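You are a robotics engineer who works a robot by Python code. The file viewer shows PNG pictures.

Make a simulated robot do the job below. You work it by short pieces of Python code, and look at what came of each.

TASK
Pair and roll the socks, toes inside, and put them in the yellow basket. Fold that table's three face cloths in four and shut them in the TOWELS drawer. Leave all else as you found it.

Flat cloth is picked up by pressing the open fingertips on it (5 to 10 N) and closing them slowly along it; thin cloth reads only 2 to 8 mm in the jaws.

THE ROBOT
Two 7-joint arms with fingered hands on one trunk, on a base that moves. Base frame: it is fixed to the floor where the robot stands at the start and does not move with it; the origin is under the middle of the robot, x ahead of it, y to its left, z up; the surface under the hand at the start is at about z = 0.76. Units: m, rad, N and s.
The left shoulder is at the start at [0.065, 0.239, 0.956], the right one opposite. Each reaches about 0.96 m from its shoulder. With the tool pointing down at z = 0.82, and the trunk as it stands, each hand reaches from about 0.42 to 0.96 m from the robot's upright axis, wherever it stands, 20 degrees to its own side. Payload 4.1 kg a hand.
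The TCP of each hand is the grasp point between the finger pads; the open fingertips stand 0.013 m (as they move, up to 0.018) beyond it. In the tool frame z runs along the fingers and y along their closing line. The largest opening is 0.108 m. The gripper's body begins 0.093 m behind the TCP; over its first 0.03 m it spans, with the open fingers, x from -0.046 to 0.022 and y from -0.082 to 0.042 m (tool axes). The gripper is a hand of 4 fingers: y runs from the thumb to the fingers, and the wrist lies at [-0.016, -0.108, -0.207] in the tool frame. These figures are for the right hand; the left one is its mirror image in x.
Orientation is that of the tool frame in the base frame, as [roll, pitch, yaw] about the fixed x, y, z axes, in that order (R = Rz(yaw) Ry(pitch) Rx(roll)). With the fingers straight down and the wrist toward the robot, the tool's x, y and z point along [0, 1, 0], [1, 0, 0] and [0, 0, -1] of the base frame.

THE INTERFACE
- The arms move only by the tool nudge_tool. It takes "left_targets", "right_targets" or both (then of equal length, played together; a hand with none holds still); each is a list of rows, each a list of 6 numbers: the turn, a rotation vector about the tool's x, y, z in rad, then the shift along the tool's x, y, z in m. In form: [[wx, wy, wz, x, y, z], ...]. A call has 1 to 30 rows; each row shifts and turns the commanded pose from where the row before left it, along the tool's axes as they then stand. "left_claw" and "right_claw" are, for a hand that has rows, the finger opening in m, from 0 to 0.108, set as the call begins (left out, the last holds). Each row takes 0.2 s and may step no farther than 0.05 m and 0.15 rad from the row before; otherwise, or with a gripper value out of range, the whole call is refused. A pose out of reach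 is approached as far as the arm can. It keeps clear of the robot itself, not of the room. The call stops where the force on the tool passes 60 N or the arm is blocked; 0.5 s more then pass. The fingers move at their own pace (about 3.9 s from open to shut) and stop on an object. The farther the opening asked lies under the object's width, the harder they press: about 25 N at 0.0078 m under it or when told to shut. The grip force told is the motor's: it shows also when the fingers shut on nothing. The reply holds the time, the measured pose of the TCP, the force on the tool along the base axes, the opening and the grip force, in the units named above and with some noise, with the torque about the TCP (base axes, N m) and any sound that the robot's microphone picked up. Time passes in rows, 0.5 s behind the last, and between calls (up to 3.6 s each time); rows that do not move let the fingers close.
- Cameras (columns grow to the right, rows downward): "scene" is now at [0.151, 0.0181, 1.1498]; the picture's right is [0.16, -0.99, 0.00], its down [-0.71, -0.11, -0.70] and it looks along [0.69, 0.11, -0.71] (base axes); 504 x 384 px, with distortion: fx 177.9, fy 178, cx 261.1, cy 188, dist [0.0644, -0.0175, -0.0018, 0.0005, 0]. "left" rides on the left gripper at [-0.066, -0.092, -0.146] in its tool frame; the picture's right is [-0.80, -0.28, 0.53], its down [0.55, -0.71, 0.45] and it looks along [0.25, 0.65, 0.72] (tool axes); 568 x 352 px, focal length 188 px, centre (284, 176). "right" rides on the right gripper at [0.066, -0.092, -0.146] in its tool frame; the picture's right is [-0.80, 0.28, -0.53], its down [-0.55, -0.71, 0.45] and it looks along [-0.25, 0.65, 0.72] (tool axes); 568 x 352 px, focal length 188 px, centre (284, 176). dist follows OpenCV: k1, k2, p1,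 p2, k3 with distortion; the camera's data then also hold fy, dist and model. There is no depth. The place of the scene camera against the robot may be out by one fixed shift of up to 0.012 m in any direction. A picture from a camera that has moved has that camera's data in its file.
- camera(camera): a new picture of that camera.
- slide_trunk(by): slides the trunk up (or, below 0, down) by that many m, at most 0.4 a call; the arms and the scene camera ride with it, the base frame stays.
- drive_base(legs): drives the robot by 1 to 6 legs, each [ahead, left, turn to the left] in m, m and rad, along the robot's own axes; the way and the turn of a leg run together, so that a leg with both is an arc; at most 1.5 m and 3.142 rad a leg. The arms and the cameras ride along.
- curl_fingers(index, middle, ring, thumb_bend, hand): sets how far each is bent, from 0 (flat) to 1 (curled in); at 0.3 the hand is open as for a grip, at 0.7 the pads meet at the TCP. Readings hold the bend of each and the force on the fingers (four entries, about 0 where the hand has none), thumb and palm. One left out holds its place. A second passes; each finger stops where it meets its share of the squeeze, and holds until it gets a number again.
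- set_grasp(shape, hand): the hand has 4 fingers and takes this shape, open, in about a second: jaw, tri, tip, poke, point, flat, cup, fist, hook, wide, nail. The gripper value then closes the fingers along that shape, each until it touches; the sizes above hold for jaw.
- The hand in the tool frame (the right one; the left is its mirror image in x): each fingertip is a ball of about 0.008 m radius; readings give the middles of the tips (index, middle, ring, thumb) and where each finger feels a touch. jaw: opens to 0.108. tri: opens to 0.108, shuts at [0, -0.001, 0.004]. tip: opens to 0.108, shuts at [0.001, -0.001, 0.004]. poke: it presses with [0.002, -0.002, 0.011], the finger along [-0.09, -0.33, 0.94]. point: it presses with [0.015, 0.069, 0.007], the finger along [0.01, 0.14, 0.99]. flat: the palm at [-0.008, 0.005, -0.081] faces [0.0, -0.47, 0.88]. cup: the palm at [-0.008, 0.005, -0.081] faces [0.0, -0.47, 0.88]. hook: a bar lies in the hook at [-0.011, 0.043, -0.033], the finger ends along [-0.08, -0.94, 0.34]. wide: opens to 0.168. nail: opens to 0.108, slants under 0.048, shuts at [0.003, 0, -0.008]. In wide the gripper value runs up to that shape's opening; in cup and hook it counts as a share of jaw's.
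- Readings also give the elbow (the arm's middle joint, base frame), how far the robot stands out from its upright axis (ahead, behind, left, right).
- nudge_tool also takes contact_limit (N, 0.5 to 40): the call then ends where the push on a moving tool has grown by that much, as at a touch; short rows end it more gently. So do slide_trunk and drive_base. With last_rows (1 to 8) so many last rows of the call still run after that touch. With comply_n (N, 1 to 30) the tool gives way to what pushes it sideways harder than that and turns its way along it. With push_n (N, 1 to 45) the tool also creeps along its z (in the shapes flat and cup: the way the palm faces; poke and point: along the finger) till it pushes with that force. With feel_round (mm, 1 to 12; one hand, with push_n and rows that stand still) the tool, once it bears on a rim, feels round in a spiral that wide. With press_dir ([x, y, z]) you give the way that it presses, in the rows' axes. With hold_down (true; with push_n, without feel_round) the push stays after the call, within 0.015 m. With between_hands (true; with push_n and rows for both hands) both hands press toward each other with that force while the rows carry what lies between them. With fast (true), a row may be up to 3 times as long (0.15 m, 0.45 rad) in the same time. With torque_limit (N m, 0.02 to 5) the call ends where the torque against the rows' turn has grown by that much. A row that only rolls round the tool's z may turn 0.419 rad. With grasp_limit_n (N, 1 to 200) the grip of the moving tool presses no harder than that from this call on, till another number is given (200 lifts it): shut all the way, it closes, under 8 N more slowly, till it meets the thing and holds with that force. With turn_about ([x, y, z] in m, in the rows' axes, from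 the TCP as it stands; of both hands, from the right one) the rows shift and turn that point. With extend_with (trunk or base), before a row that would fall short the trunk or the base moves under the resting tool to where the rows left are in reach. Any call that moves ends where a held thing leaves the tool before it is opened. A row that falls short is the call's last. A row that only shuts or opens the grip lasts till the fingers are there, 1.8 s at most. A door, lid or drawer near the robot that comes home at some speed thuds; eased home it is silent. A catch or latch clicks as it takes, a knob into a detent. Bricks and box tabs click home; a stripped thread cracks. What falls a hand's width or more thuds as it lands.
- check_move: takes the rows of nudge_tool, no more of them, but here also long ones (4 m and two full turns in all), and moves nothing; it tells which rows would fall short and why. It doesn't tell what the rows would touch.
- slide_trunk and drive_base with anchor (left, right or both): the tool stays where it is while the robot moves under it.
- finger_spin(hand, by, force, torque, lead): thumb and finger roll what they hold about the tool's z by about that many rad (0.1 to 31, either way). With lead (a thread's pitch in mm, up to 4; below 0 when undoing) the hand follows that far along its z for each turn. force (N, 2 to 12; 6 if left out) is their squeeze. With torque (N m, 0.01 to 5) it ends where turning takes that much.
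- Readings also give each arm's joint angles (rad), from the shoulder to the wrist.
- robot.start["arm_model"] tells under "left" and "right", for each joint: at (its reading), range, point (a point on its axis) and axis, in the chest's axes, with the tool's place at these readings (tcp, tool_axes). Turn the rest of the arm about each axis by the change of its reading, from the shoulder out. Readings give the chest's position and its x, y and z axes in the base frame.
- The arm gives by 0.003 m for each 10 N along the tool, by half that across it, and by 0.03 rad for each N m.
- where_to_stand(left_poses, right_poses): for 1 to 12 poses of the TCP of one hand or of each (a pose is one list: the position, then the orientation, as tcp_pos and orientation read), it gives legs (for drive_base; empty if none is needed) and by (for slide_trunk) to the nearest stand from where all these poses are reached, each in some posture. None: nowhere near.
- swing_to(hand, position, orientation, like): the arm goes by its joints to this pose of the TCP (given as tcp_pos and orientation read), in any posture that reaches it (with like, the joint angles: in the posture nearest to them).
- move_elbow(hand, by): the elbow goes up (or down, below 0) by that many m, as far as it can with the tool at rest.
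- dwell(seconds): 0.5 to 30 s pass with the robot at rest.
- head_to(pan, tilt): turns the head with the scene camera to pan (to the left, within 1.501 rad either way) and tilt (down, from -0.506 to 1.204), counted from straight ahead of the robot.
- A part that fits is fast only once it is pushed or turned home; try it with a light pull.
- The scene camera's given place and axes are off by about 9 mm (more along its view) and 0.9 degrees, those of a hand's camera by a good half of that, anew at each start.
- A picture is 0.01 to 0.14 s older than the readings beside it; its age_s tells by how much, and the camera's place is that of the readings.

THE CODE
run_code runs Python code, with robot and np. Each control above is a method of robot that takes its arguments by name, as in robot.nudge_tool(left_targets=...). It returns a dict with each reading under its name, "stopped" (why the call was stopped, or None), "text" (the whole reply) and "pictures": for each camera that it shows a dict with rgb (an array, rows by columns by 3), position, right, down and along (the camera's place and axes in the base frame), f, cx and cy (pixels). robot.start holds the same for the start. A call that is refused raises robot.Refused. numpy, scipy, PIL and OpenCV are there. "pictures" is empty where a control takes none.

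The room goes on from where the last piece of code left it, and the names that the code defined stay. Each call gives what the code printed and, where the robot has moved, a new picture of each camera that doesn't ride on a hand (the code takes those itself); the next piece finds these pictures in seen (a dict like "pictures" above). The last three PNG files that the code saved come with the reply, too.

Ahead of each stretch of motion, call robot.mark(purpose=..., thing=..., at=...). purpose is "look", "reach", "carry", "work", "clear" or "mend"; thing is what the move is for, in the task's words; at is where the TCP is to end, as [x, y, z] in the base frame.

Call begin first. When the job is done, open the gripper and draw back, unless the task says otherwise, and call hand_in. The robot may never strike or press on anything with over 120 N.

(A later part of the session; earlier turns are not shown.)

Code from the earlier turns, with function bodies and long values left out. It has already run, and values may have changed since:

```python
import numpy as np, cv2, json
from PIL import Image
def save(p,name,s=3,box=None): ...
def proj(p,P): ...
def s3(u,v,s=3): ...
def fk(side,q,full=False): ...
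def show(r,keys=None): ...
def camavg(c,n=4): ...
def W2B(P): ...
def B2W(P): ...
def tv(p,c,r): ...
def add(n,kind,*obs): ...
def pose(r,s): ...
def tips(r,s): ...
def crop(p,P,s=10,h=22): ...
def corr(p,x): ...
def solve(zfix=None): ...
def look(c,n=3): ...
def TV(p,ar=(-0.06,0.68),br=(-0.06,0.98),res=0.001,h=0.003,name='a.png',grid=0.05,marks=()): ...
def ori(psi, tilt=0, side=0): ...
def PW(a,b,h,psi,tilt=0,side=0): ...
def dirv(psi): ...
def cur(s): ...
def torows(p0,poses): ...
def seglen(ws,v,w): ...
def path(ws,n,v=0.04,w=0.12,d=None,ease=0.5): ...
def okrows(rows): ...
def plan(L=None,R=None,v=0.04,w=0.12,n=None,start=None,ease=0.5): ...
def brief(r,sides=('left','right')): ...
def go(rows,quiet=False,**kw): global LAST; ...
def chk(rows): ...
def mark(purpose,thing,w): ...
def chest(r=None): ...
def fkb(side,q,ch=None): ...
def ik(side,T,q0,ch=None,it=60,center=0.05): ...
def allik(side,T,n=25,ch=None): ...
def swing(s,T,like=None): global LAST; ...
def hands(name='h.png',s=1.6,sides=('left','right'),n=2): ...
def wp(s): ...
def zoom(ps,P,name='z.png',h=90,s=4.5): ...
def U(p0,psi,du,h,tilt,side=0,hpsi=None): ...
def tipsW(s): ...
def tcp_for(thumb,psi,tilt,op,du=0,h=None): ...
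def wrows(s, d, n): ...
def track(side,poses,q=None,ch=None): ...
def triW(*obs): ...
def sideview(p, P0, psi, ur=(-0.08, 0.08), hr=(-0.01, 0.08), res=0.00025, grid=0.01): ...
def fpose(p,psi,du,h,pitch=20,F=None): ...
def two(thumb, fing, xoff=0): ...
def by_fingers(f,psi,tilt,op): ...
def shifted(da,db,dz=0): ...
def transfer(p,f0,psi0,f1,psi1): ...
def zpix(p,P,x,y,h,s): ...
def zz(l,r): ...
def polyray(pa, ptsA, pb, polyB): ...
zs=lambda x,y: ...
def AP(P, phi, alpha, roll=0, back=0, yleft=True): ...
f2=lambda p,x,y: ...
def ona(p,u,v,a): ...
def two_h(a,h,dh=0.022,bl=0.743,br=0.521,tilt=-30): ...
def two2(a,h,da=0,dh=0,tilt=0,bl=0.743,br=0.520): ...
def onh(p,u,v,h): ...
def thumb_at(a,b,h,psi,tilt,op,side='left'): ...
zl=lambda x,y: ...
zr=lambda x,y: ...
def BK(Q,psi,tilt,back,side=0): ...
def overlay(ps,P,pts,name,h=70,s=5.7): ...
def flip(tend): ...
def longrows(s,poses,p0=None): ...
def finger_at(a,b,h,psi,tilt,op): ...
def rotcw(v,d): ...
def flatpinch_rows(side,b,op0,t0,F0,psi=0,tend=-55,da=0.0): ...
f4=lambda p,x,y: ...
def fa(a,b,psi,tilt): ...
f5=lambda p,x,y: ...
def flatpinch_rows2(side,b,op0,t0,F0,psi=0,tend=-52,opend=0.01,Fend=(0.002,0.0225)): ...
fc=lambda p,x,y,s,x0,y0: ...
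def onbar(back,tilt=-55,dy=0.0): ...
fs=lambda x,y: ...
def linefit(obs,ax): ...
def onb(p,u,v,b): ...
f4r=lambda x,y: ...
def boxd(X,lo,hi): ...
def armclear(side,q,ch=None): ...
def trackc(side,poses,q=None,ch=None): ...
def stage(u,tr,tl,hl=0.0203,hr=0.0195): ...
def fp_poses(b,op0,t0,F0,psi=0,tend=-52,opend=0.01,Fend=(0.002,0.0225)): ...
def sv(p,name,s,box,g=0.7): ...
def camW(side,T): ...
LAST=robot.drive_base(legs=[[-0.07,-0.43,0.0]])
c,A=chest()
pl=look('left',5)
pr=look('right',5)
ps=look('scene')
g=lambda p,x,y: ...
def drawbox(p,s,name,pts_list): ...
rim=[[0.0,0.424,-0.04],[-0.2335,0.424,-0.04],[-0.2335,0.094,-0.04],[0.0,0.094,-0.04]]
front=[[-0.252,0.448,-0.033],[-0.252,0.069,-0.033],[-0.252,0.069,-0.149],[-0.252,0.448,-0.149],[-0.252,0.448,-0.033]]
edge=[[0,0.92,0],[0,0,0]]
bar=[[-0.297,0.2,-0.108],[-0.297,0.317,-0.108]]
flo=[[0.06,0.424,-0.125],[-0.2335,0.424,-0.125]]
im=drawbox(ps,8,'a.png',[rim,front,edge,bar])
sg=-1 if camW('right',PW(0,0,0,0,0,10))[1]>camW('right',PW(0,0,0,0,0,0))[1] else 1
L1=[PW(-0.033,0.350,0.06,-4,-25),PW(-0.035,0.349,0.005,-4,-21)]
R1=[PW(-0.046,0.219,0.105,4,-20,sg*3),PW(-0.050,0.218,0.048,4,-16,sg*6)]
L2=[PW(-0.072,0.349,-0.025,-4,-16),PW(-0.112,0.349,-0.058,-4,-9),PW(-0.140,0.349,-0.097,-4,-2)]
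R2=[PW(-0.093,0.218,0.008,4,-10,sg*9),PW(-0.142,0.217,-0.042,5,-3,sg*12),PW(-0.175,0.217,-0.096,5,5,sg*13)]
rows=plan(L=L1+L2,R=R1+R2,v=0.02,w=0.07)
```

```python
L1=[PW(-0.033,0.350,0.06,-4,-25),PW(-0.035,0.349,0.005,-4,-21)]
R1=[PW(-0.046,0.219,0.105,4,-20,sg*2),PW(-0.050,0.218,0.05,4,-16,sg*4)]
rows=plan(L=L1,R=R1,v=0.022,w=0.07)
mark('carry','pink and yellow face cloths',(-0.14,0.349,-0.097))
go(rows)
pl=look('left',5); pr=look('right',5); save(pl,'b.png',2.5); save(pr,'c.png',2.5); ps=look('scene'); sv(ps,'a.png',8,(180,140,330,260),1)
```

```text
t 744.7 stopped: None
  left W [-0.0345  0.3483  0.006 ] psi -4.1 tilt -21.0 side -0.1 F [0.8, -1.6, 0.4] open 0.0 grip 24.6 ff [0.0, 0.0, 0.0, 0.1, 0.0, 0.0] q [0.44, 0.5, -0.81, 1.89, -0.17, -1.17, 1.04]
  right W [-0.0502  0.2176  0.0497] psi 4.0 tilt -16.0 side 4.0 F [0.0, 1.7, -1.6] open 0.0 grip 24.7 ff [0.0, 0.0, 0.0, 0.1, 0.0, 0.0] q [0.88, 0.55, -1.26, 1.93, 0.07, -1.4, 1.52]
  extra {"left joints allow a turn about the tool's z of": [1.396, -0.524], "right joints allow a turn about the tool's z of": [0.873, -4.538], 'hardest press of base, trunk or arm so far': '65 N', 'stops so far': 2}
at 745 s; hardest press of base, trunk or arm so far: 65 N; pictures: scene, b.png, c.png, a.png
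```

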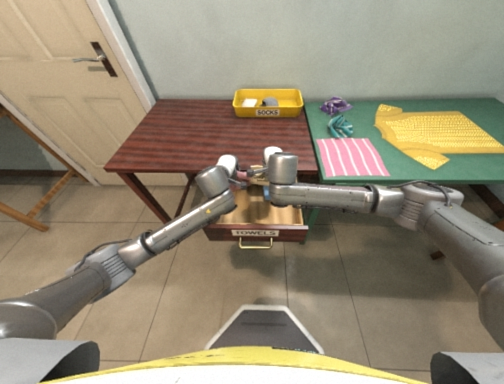

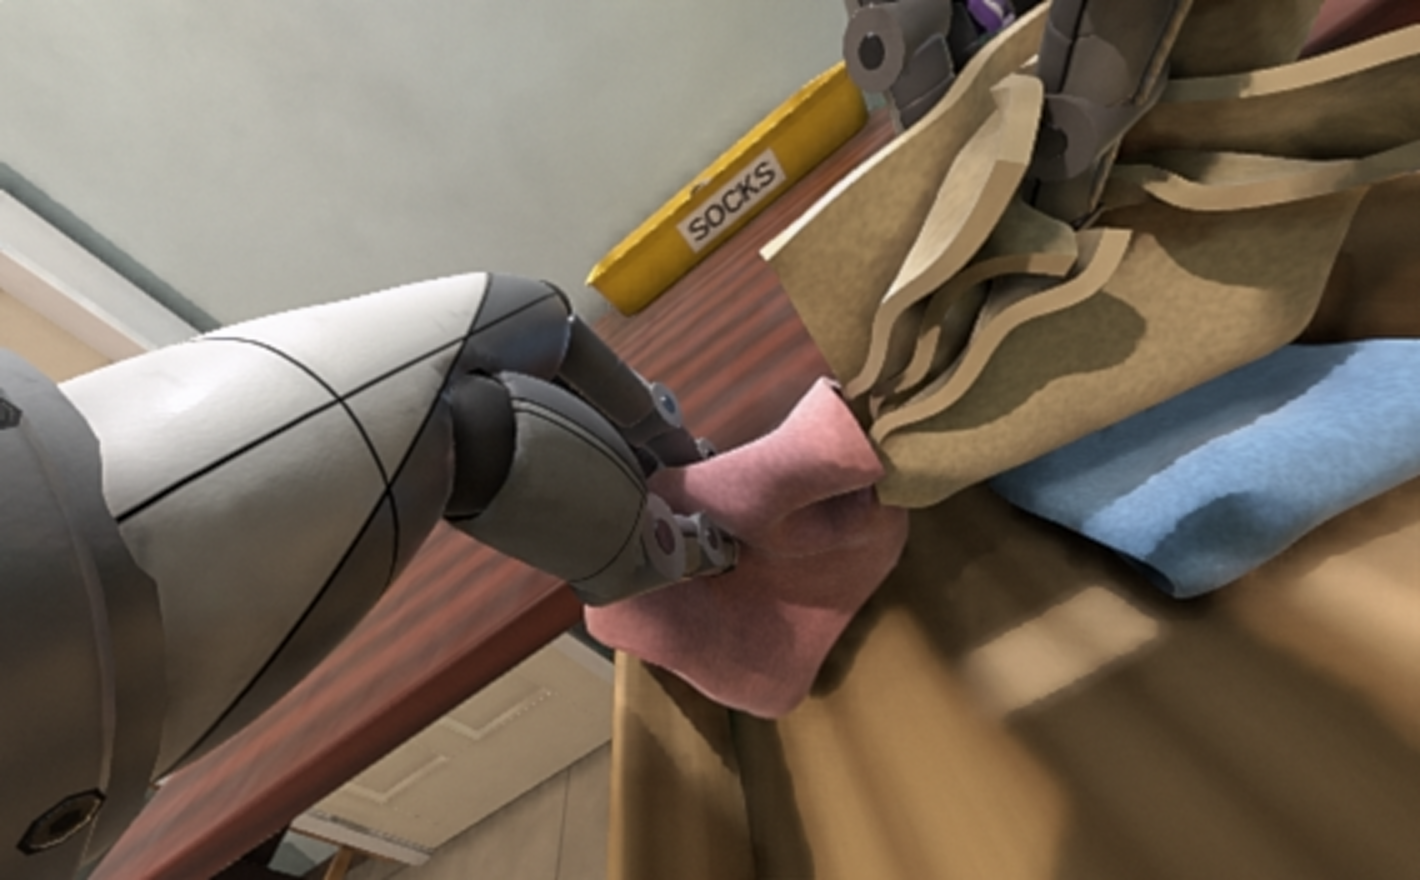

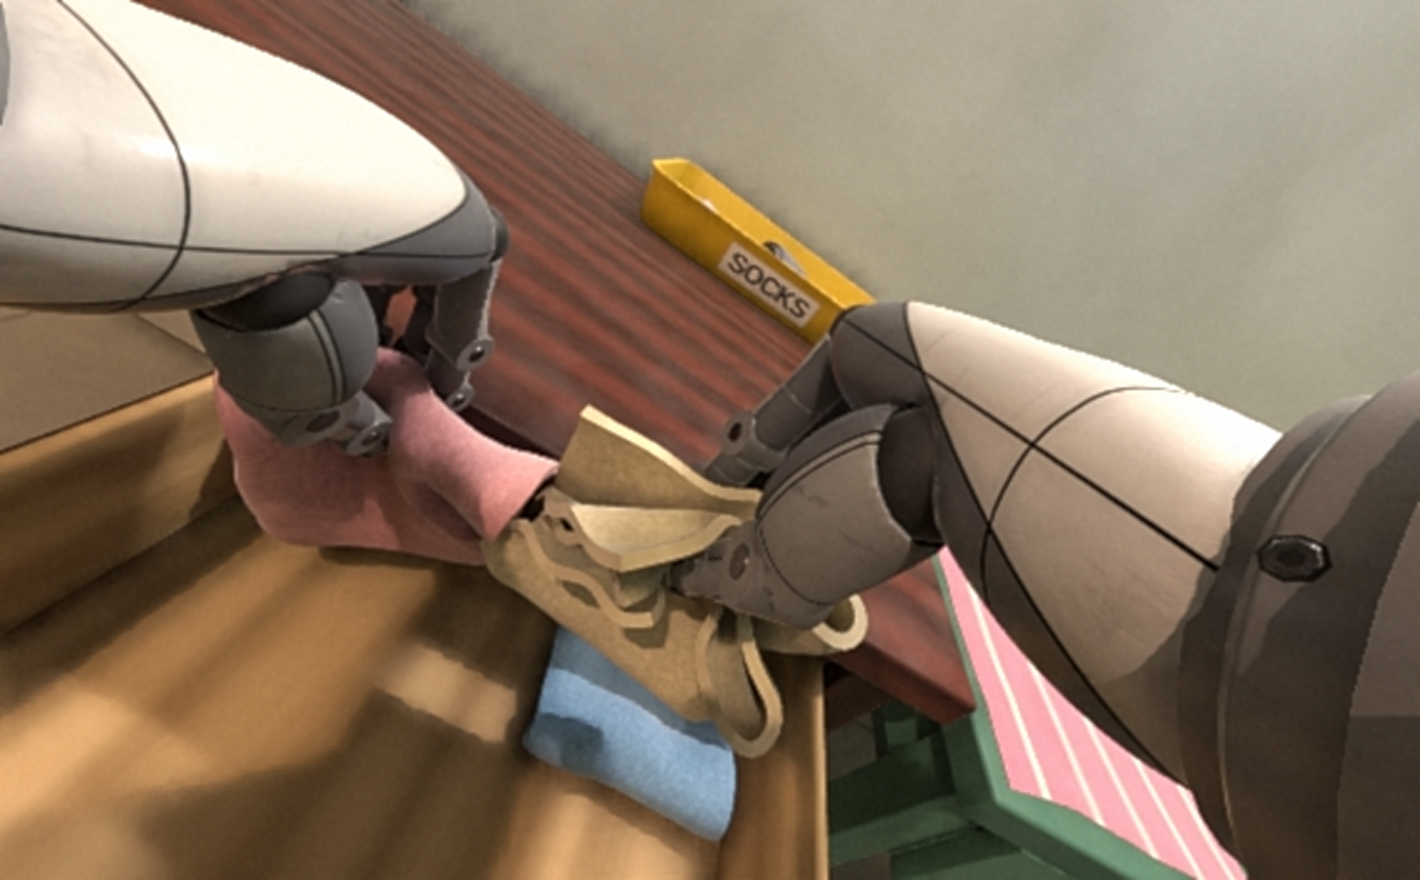

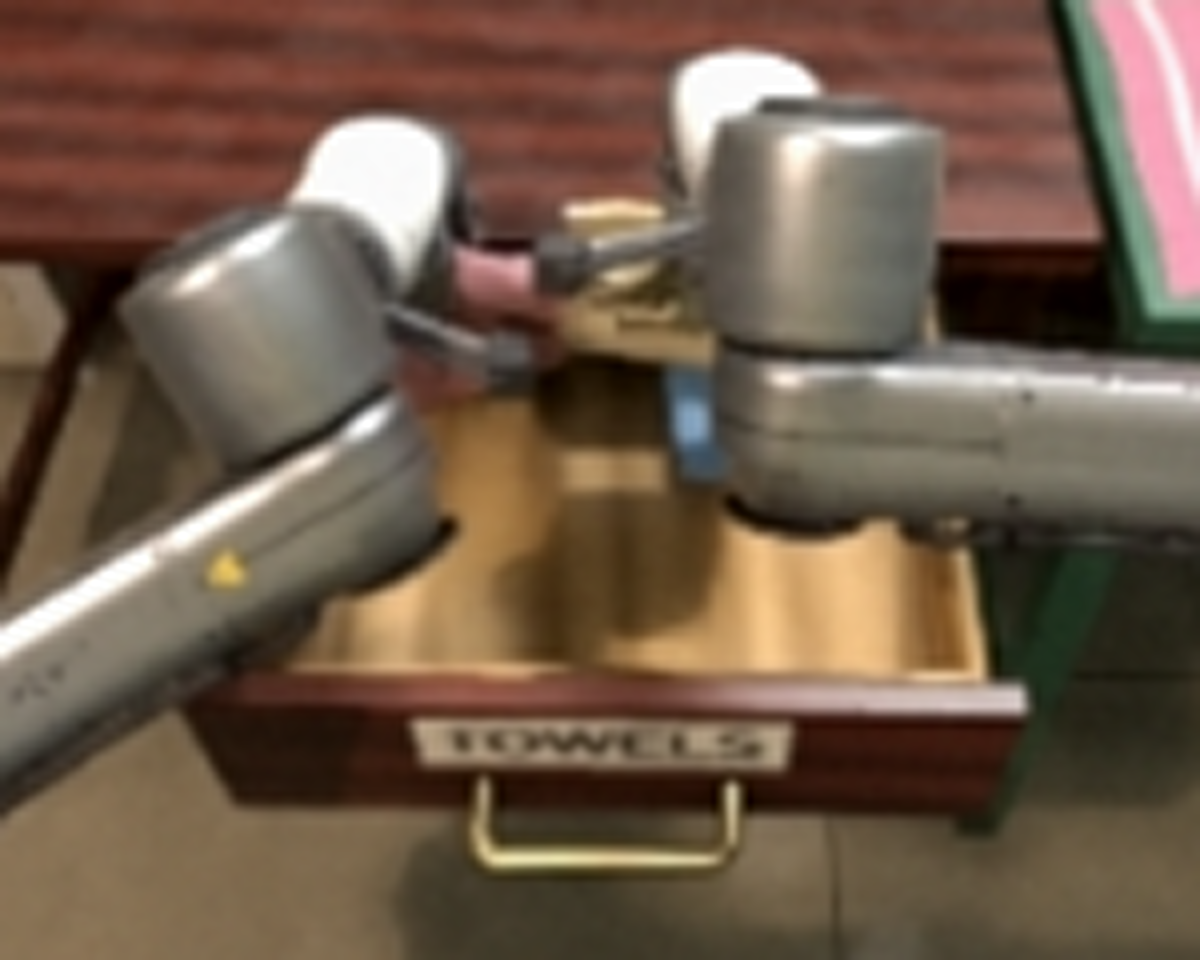

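```python
L2=[PW(-0.043,0.348,-0.016,-4,-20),PW(-0.076,0.348,-0.038,-4,-16),PW(-0.114,0.348,-0.064,-4,-9),PW(-0.140,0.348,-0.096,-4,-3)]
R2=[PW(-0.056,0.218,0.002,4,-13,sg*7),PW(-0.093,0.218,-0.031,5,-8,sg*10),PW(-0.142,0.217,-0.060,5,-2,sg*11),PW(-0.176,0.217,-0.095,5,5,sg*11)]
for l,r in zip(L2,R2): print(camW('left',l).round(3),camW('right',r).round(3),np.linalg.norm(camW('left',l)-camW('right',r)).round(3))
trackc('left',L2); trackc('right',R2)
rows=plan(L=L2,R=R2,v=0.016,w=0.07); chk(rows)
```

```text
[-0.184  0.292  0.09 ] [-0.182  0.26   0.131] 0.052
[-0.209  0.291  0.077] [-0.208  0.25   0.11 ] 0.053
[-0.232  0.29   0.066] [-0.242  0.246  0.093] 0.053
[-0.244  0.289  0.045] [-0.258  0.245  0.068] 0.051
   [-0.043  0.348 -0.016] [ 0.4   0.48 -0.81  1.86 -0.19 -1.14  1.03] err 0.000 {'drawer': 0.066, 'handle': 0.134, 'table': 0.182, 'green': 0.309} [-0.5  -0.48 -0.72] [-0.45  0.61  0.07]
   [-0.076  0.348 -0.038] [ 0.34  0.47 -0.81  1.91 -0.17 -1.19  1.01] err 0.000 {'drawer': 0.063, 'handle': 0.126, 'table': 0.2, 'green': 0.316} [-0.54 -0.5  -0.67] [-0.47  0.61  0.06]
   [-0.114  0.348 -0.064] [ 0.31  0.48 -0.84  1.95 -0.1  -1.28  0.98] err 0.000 {'drawer': 0.072, 'handle': 0.124, 'table': 0.219, 'green': 0.325} [-0.62 -0.51 -0.6 ] [-0.48  0.61  0.05]
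   [-0.14   0.348 -0.096] [ 0.29  0.49 -0.87  1.94 -0.04 -1.31  1.  ] err 0.000 {'drawer': 0.056, 'handle': 0.111, 'table': 0.226, 'green': 0.327} [-0.68 -0.5  -0.54] [-0.49  0.62  0.05]
   [-0.056  0.218  0.002] [ 0.73  0.48 -1.15  1.84  0.02 -1.31  1.42] err 0.000 {'drawer': 0.099, 'handle': 0.166, 'table': 0.201, 'green': 0.214} [-0.65  0.19 -0.73] [-0.34 -0.13  0.13]
   [-0.093  0.218 -0.031] [ 0.61  0.47 -1.1   1.88  0.05 -1.28  1.36] err 0.000 {'drawer': 0.087, 'handle': 0.15, 'table': 0.213, 'green': 0.233} [-0.72  0.26 -0.64] [-0.38 -0.14  0.1 ]
   [-0.142  0.217 -0.06 ] [ 0.53  0.47 -1.1   1.95  0.08 -1.32  1.34] err 0.000 {'drawer': 0.098, 'handle': 0.141, 'table': 0.236, 'green': 0.237} [-0.78  0.28 -0.56] [-0.41 -0.14  0.08]
   [-0.176  0.217 -0.095] [ 0.51  0.47 -1.14  1.94  0.17 -1.32  1.34] err 0.000 {'drawer': 0.079, 'handle': 0.131, 'table': 0.233, 'green': 0.232} [-0.85  0.25 -0.46] [-0.41 -0.15  0.08]
13 rows: every row is in reach
left fingertips at the last pose, as now bent (base frame): [[0.528, 0.477, 0.677], [0.534, 0.495, 0.678], [0.528, 0.514, 0.684], [0.511, 0.49, 0.678]]
right fingertips at the last pose, as now bent (base frame): [[0.47, 0.376, 0.681], [0.472, 0.355, 0.677], [0.463, 0.338, 0.679], [0.451, 0.366, 0.682]]
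at 745 s; hardest press of base, trunk or arm so far: 65 N; pictures: scene
```

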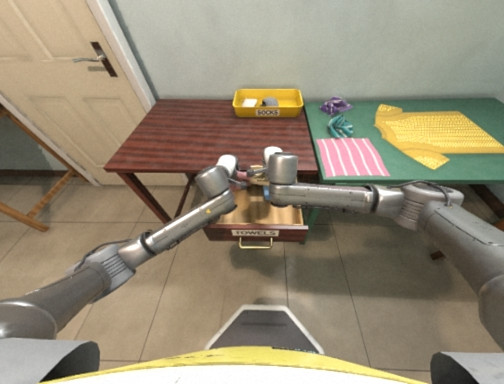

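```python
mark('carry','pink and yellow face cloths',(-0.14,0.348,-0.096))
go(rows)
pl=look('left',5); pr=look('right',5); save(pl,'b.png',2.5); save(pr,'c.png',2.5); ps=look('scene'); sv(ps,'a.png',8,(180,140,330,260),1)
```

```text
t 748.6 stopped: None
  left W [-0.1404  0.3479 -0.096 ] psi -4.0 tilt -3.0 side 0.0 F [0.2, -1.7, -0.7] open 0.0 grip 24.9 ff [0.0, 0.0, 0.1, 0.0, 0.0, 0.1] q [0.3, 0.5, -0.89, 1.95, -0.04, -1.31, 1.02]
  right W [-0.1755  0.2174 -0.0946] psi 4.9 tilt 5.1 side 11.2 F [-0.9, 0.5, -0.1] open 0.0 grip 24.7 ff [0.0, 0.0, 0.0, 0.0, 0.0, 0.0] q [0.67, 0.57, -1.34, 1.96, 0.22, -1.25, 1.55]
  extra {"left joints allow a turn about the tool's z of": [4.538, -0.349], "right joints allow a turn about the tool's z of": [0.873, -5.236], 'hardest press of base, trunk or arm so far': '65 N', 'stops so far': 2}
at 749 s; hardest press of base, trunk or arm so far: 65 N; pictures: scene, b.png, c.png, a.png
```

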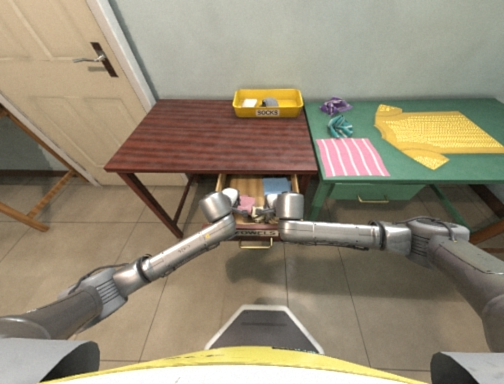

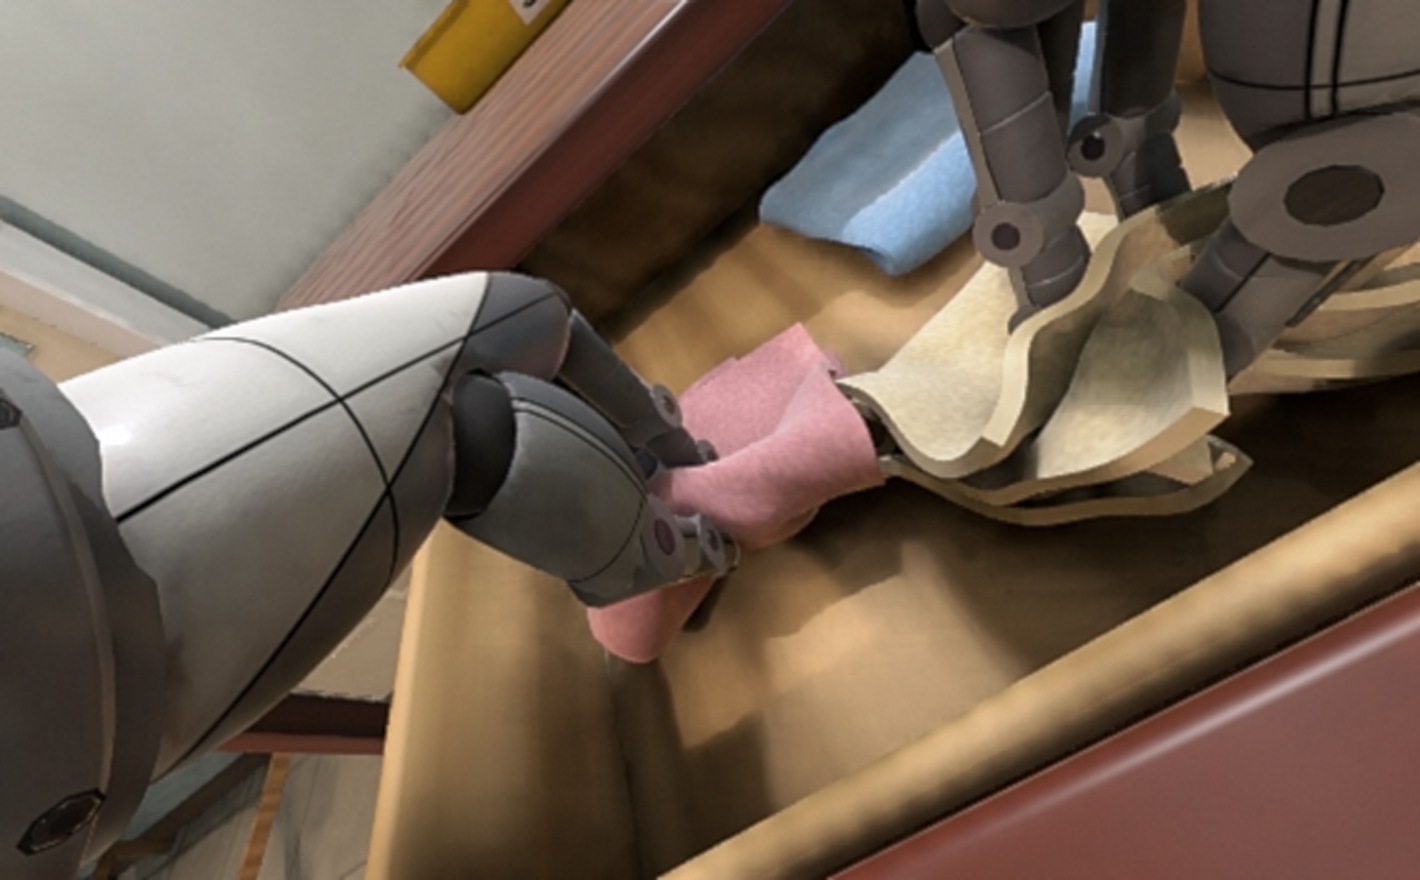

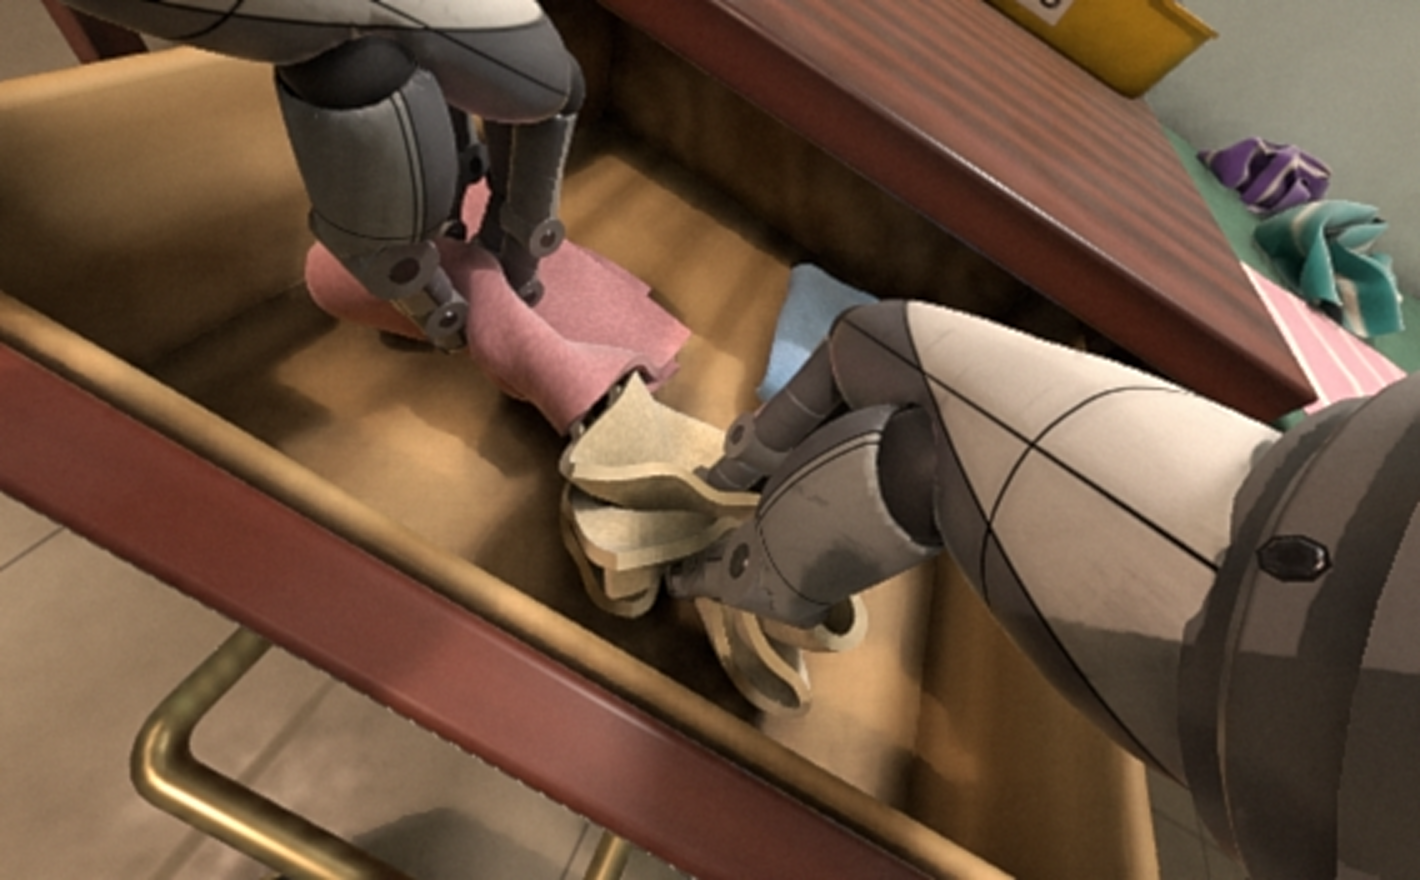

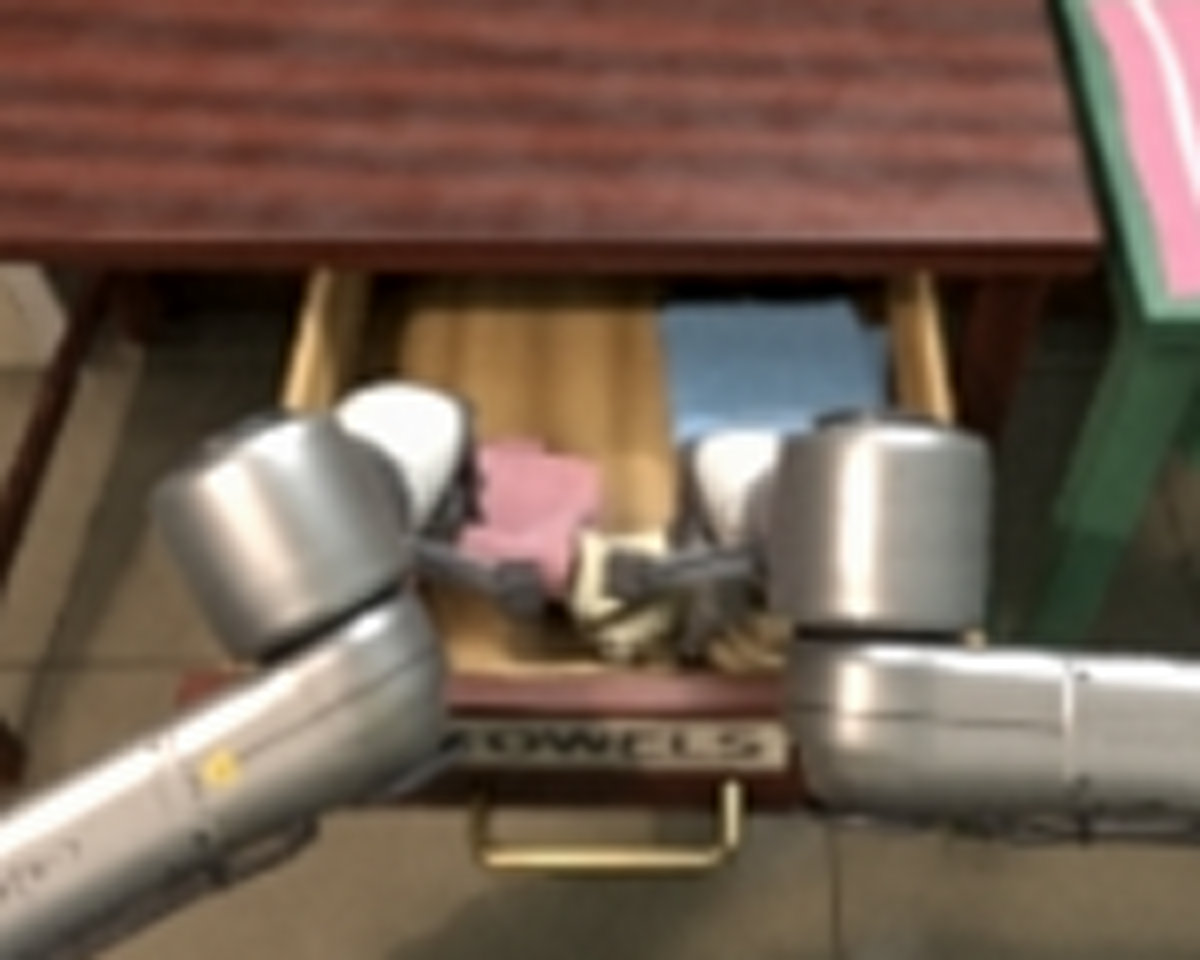

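```python
print('pink far right corner',triW(g(pl,801,322),g(pr,692,334)))
print('yellow link peak',triW(g(pl,838,382),g(pr,637,373)))
print('yellow top corner',triW(g(pl,982,432),g(pr,574,464)))
print('yellow layer2 corner',triW(g(pl,1193,405),g(pr,615,553)))
print('yellow layer4 corner',triW(g(pl,1252,462),g(pr,637,615)))
for hh in (-0.115,-0.108,-0.10):
    print(hh,'yellow far edge',onh(*g(pl,880,372),hh),onh(*g(pl,985,262),hh),onh(*g(pl,1085,213),hh),onh(*g(pr,725,432),hh))
print('blue',onh(*g(pl,893,275),-0.118),onh(*g(pl,760,215),-0.118))
TV(pl,(-0.26,0.08),(0.08,0.44),0.0004,-0.11,'a.png',0.02); TV(pr,(-0.26,0.08),(0.08,0.44),0.0004,-0.11,'b.png',0.02)
```

```text
pink far right corner (array([-0.0709,  0.2692, -0.1082]), [0.0008, 0.0008])
yellow link peak (array([-0.1231,  0.2765, -0.0967]), [0.0001, 0.0001])
yellow top corner (array([-0.1938,  0.2666, -0.0573]), [0.0011, 0.0011])
yellow layer2 corner (array([-0.2118,  0.2432, -0.0534]), [0.0006, 0.0006])
yellow layer4 corner (array([-0.2134,  0.2266, -0.0915]), [0.0002, 0.0002])
-0.115 yellow far edge [-0.116   0.2598 -0.115 ] [-0.1024  0.2019 -0.115 ] [-0.1127  0.1693 -0.115 ] [-0.1111  0.2282 -0.115 ]
-0.108 yellow far edge [-0.1218  0.2613 -0.108 ] [-0.1089  0.2061 -0.108 ] [-0.1187  0.1749 -0.108 ] [-0.1166  0.2287 -0.108 ]
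-0.1 yellow far edge [-0.1285  0.2629 -0.1   ] [-0.1162  0.2108 -0.1   ] [-0.1255  0.1814 -0.1   ] [-0.1228  0.2294 -0.1   ]
blue [-0.0722  0.2246 -0.118 ] [ 0.0504  0.2402 -0.118 ]
at 749 s; hardest press of base, trunk or arm so far: 65 N; pictures: a.png, b.png
```

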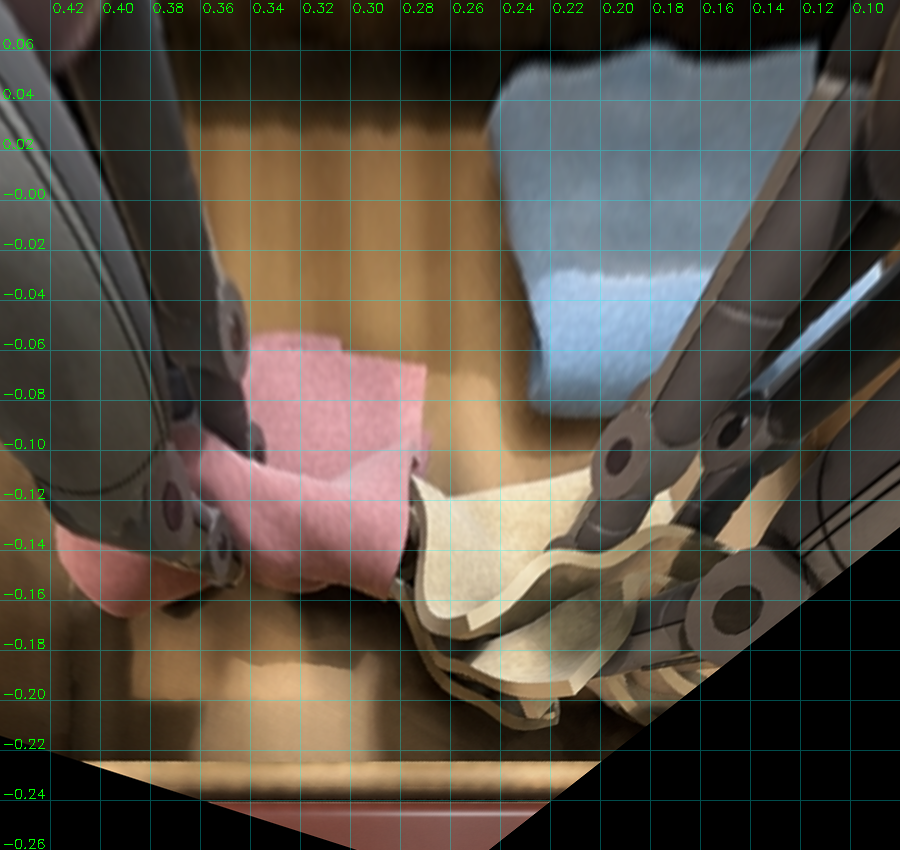

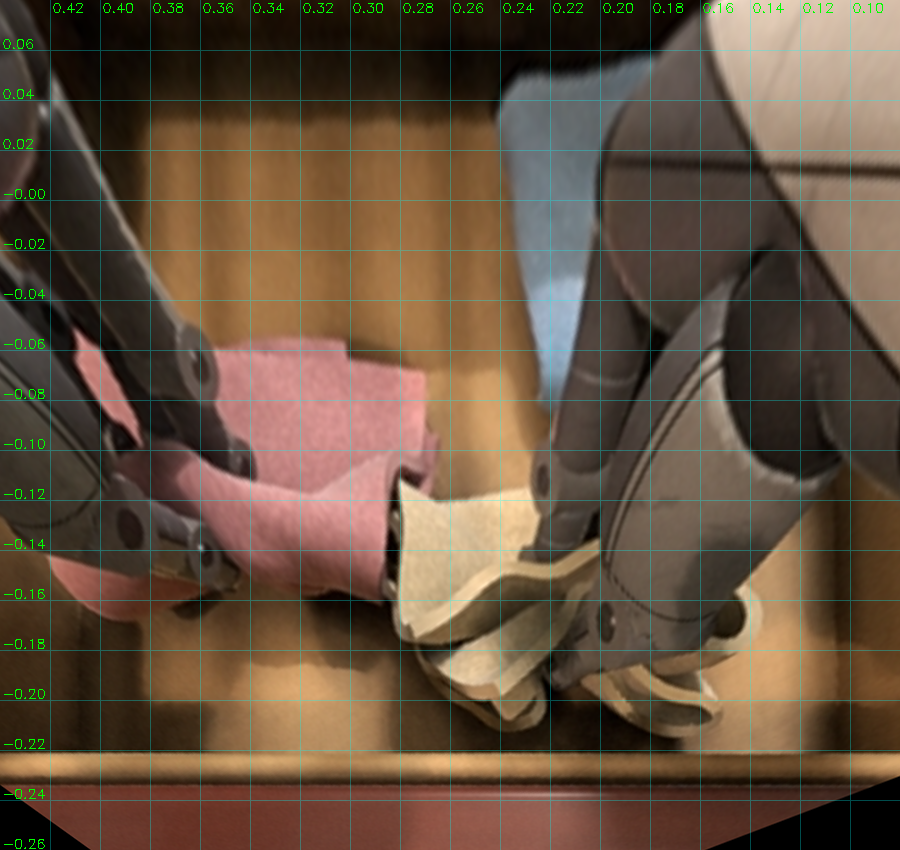

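```python
L3=[PW(-0.112,0.347,-0.099,-4,-8)]
R3=[PW(-0.143,0.217,-0.099,4,-4,sg*10)]
print(np.linalg.norm(camW('left',L3[0])-camW('right',R3[0])).round(3))
trackc('left',L3); trackc('right',R3)
rows=plan(L=L3,R=R3,v=0.008,w=0.05); chk(rows)
mark('carry','pink and yellow face cloths',(-0.112,0.347,-0.099))
go(rows)
pl=look('left',5); pr=look('right',5); save(pl,'b.png',2.5); save(pr,'c.png',2.5); TV(pl,(-0.26,0.08),(0.08,0.44),0.0004,-0.11,'a.png',0.02)
```

```text
0.046
   [-0.112  0.347 -0.099] [ 0.31  0.48 -0.88  1.86 -0.11 -1.2   1.03] err 0.000 {'drawer': 0.044, 'handle': 0.091, 'table': 0.208, 'green': 0.317} [-0.64 -0.47 -0.61] [-0.48  0.61  0.05]
   [-0.143  0.217 -0.099] [ 0.51  0.46 -1.18  1.85 -0.02 -1.23  1.42] err 0.000 {'drawer': 0.061, 'handle': 0.096, 'table': 0.227, 'green': 0.229} [-0.76  0.21 -0.61] [-0.41 -0.14  0.08]
5 rows: every row is in reach
left fingertips at the last pose, as now bent (base frame): [[0.557, 0.471, 0.676], [0.561, 0.49, 0.676], [0.556, 0.508, 0.681], [0.539, 0.485, 0.674]]
right fingertips at the last pose, as now bent (base frame): [[0.503, 0.368, 0.677], [0.503, 0.35, 0.674], [0.494, 0.332, 0.676], [0.483, 0.361, 0.674]]
t 750.9 stopped: None
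  left W [-0.1125  0.3476 -0.0996] psi -3.9 tilt -7.7 side 0.4 F [-0.7, -1.3, 1.6] open 0.0 grip 24.9 ff [0.0, 0.1, 0.1, 0.1, 0.0, 0.1] q [0.31, 0.48, -0.88, 1.87, -0.12, -1.21, 1.04]
  right W [-0.1436  0.217  -0.0978] psi 4.2 tilt -3.9 side 10.0 F [-1.4, -1.3, 0.0] open 0.0 grip 24.9 ff [0.0, 0.1, 0.1, 0.0, 0.0, 0.1] q [0.65, 0.55, -1.35, 1.87, 0.02, -1.22, 1.61]
  extra {"left joints allow a turn about the tool's z of": [1.396, -0.349], "right joints allow a turn about the tool's z of": [0.873, -5.061], 'hardest press of base, trunk or arm so far': '65 N', 'stops so far': 2}
at 751 s; hardest press of base, trunk or arm so far: 65 N; pictures: scene, b.png, c.png, a.png
```

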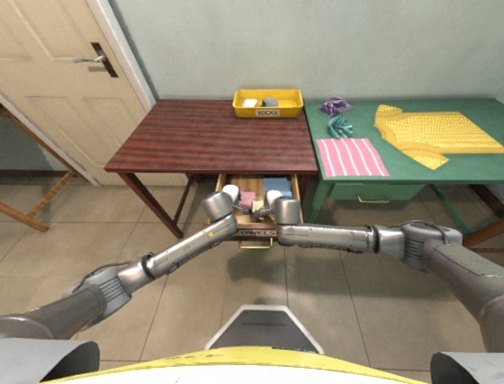

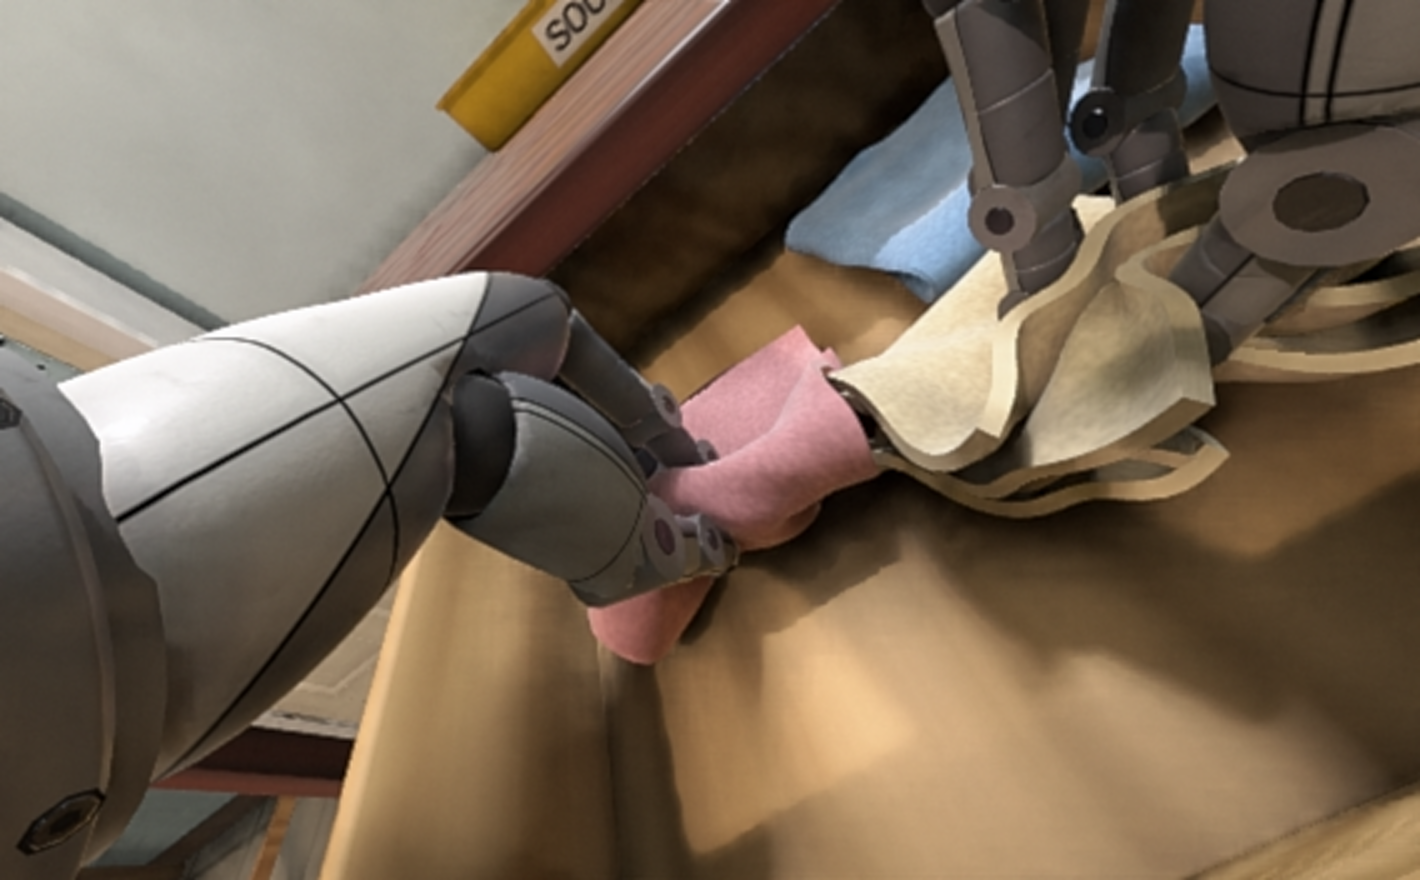

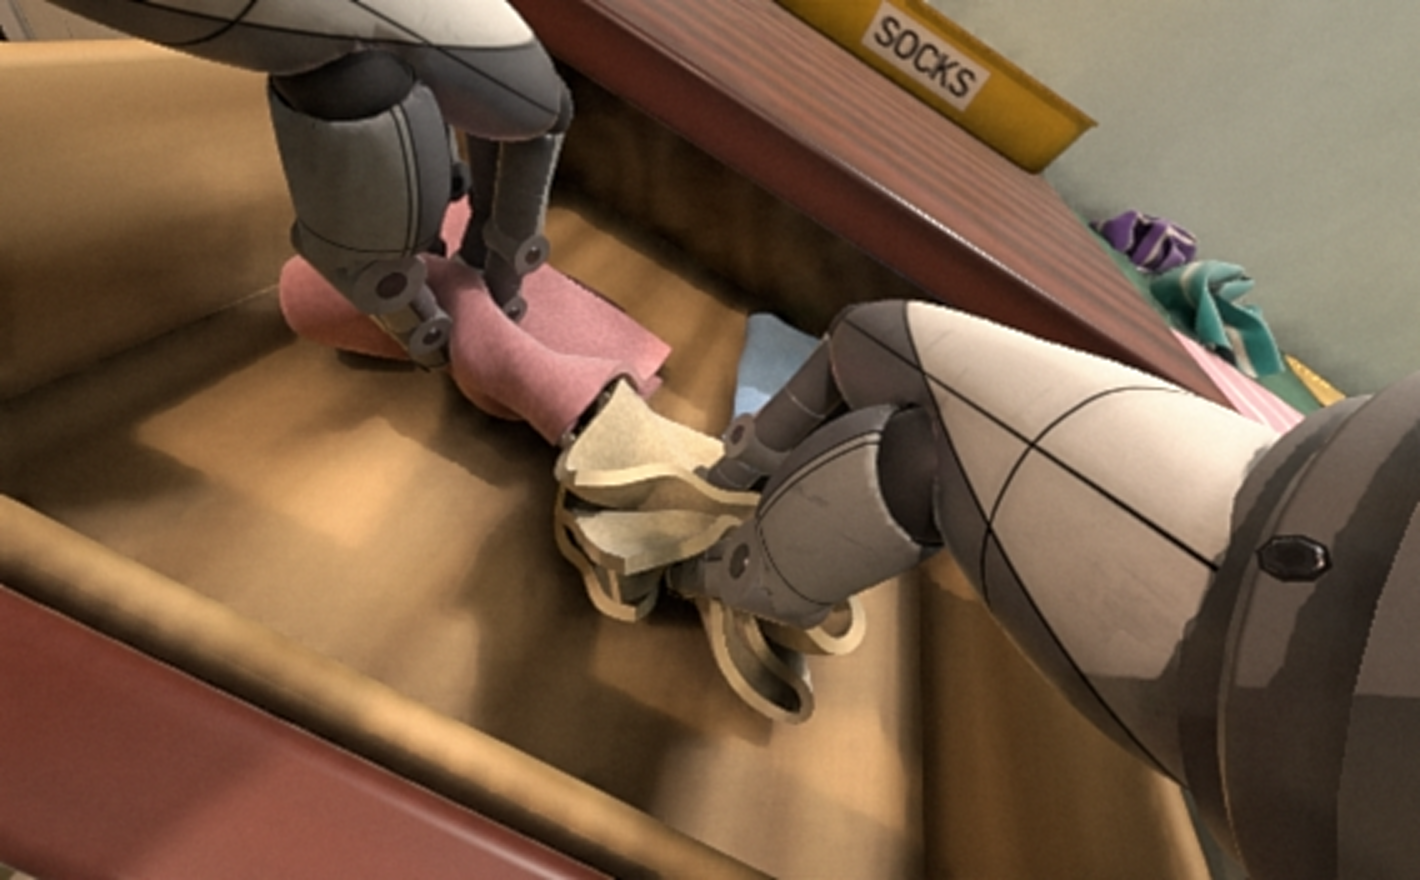

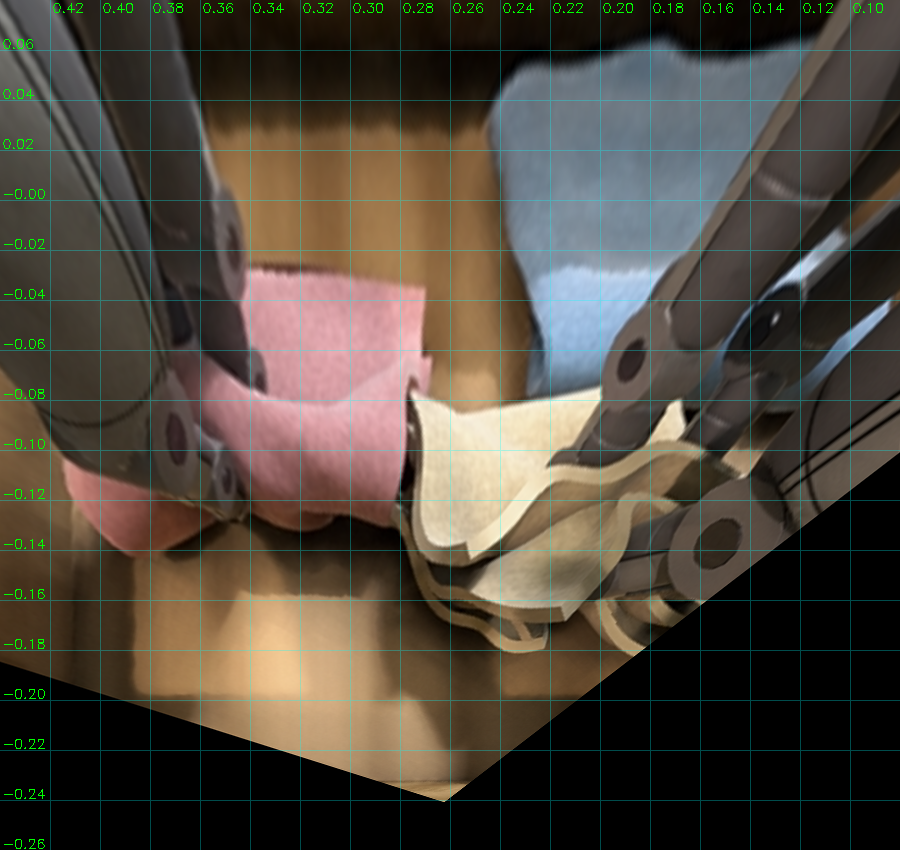

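```python
La=[PW(-0.134,0.347,-0.097,-4,-5)]; Ra=[PW(-0.158,0.217,-0.096,4,0,sg*10)]
Lb=[PW(-0.152,0.347,-0.07,-4,-3),PW(-0.162,0.35,-0.03,-4,-5),PW(-0.168,0.365,0.03,-4,-8)]
Rb=[PW(-0.171,0.216,-0.07,4,5,sg*10),PW(-0.178,0.212,-0.03,4,3,sg*9),PW(-0.182,0.198,0.03,4,-3,sg*6)]
for l,r in zip(La+Lb,Ra+Rb): print(np.linalg.norm(camW('left',l)-camW('right',r)).round(3))
trackc('left',La+Lb); trackc('right',Ra+Rb)
r1=plan(L=La,R=Ra,n=8); r2=plan(L=Lb,R=Rb,v=0.016,w=0.07,start={'left':La[-1],'right':Ra[-1]})
rows={k:r1[k]+r2[k] for k in r1}; chk(rows)
mark('clear','pink and yellow face cloths',(-0.168,0.365,0.03))
go(rows,left_claw=0.05,right_claw=0.05)
pl=look('left',5); pr=look('right',5); save(pl,'b.png',2.5); save(pr,'c.png',2.5); ps=look('scene'); sv(ps,'a.png',8,(180,140,330,260),1)
```

```text
0.044
0.045
0.049
0.067
   [-0.134  0.347 -0.097] [ 0.3   0.49 -0.89  1.92 -0.07 -1.27  1.02] err 0.000 {'drawer': 0.051, 'handle': 0.103, 'table': 0.224, 'green': 0.326} [-0.67 -0.48 -0.57] [-0.49  0.62  0.05]
   [-0.152  0.347 -0.07 ] [ 0.31  0.52 -0.89  2.03 -0.02 -1.38  1.03] err 0.000 {'drawer': 0.082, 'handle': 0.137, 'table': 0.243, 'green': 0.338} [-0.69 -0.47 -0.55] [-0.48  0.63  0.06]
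   [-0.162  0.35  -0.03 ] [ 0.32  0.55 -0.89  2.15 -0.02 -1.47  1.04] err 0.000 {'drawer': 0.12, 'handle': 0.173, 'table': 0.269, 'green': 0.357} [-0.67 -0.46 -0.58] [-0.48  0.64  0.07]
   [-0.168  0.365  0.03 ] [ 0.37  0.62 -0.86  2.3   0.02 -1.57  1.06] err 0.000 {'drawer': 0.175, 'handle': 0.226, 'table': 0.304, 'green': 0.395} [-0.65 -0.45 -0.62] [-0.46  0.66  0.09]
   [-0.158  0.217 -0.096] [ 0.55  0.49 -1.21  1.9   0.07 -1.28  1.43] err 0.000 {'drawer': 0.07, 'handle': 0.112, 'table': 0.232, 'green': 0.233} [-0.81  0.18 -0.56] [-0.4  -0.15  0.09]
   [-0.171  0.216 -0.07 ] [ 0.6   0.51 -1.19  1.98  0.22 -1.37  1.42] err 0.000 {'drawer': 0.104, 'handle': 0.153, 'table': 0.242, 'green': 0.243} [-0.85  0.18 -0.49] [-0.39 -0.16  0.1 ]
   [-0.178  0.212 -0.03 ] [ 0.67  0.56 -1.23  2.1   0.24 -1.47  1.49] err 0.000 {'drawer': 0.141, 'handle': 0.188, 'table': 0.272, 'green': 0.252} [-0.84  0.1  -0.54] [-0.37 -0.17  0.13]
   [-0.182  0.198  0.03 ] [ 0.78  0.62 -1.29  2.25  0.21 -1.61  1.58] err 0.000 {'drawer': 0.186, 'handle': 0.234, 'table': 0.308, 'green': 0.258} [-0.77  0.   -0.64] [-0.34 -0.18  0.16]
17 rows: every row is in reach
left fingertips at the last pose, as now bent (base frame): [[0.504, 0.498, 0.804], [0.508, 0.517, 0.805], [0.504, 0.535, 0.81], [0.487, 0.511, 0.803]]
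right fingertips at the last pose, as now bent (base frame): [[0.462, 0.355, 0.804], [0.461, 0.338, 0.802], [0.452, 0.32, 0.806], [0.442, 0.348, 0.803]]
t 754.8 stopped: None
  left W [-0.1682  0.3654  0.0296] psi -3.8 tilt -8.2 side -0.4 F [0.1, -2.1, -0.2] open 0.0513 grip 0.0 ff [0.0, 0.1, 0.1, 0.0, 0.0, 0.0] q [0.33, 0.58, -0.82, 2.31, -0.01, -1.58, 1.0]
  right W [-0.1821  0.1981  0.0286] psi 4.1 tilt -3.3 side 5.9 F [-1.2, -0.4, -0.6] open 0.0496 grip 0.0 ff [0.1, 0.0, 0.0, 0.1, 0.0, 0.0] q [0.78, 0.63, -1.3, 2.26, 0.2, -1.61, 1.59]
  extra {"left joints allow a turn about the tool's z of": [5.411, -0.524], "right joints allow a turn about the tool's z of": [0.524, -1.571], 'hardest press of base, trunk or arm so far': '65 N', 'stops so far': 2}
at 755 s; hardest press of base, trunk or arm so far: 65 N; pictures: scene, b.png, c.png, a.png
```

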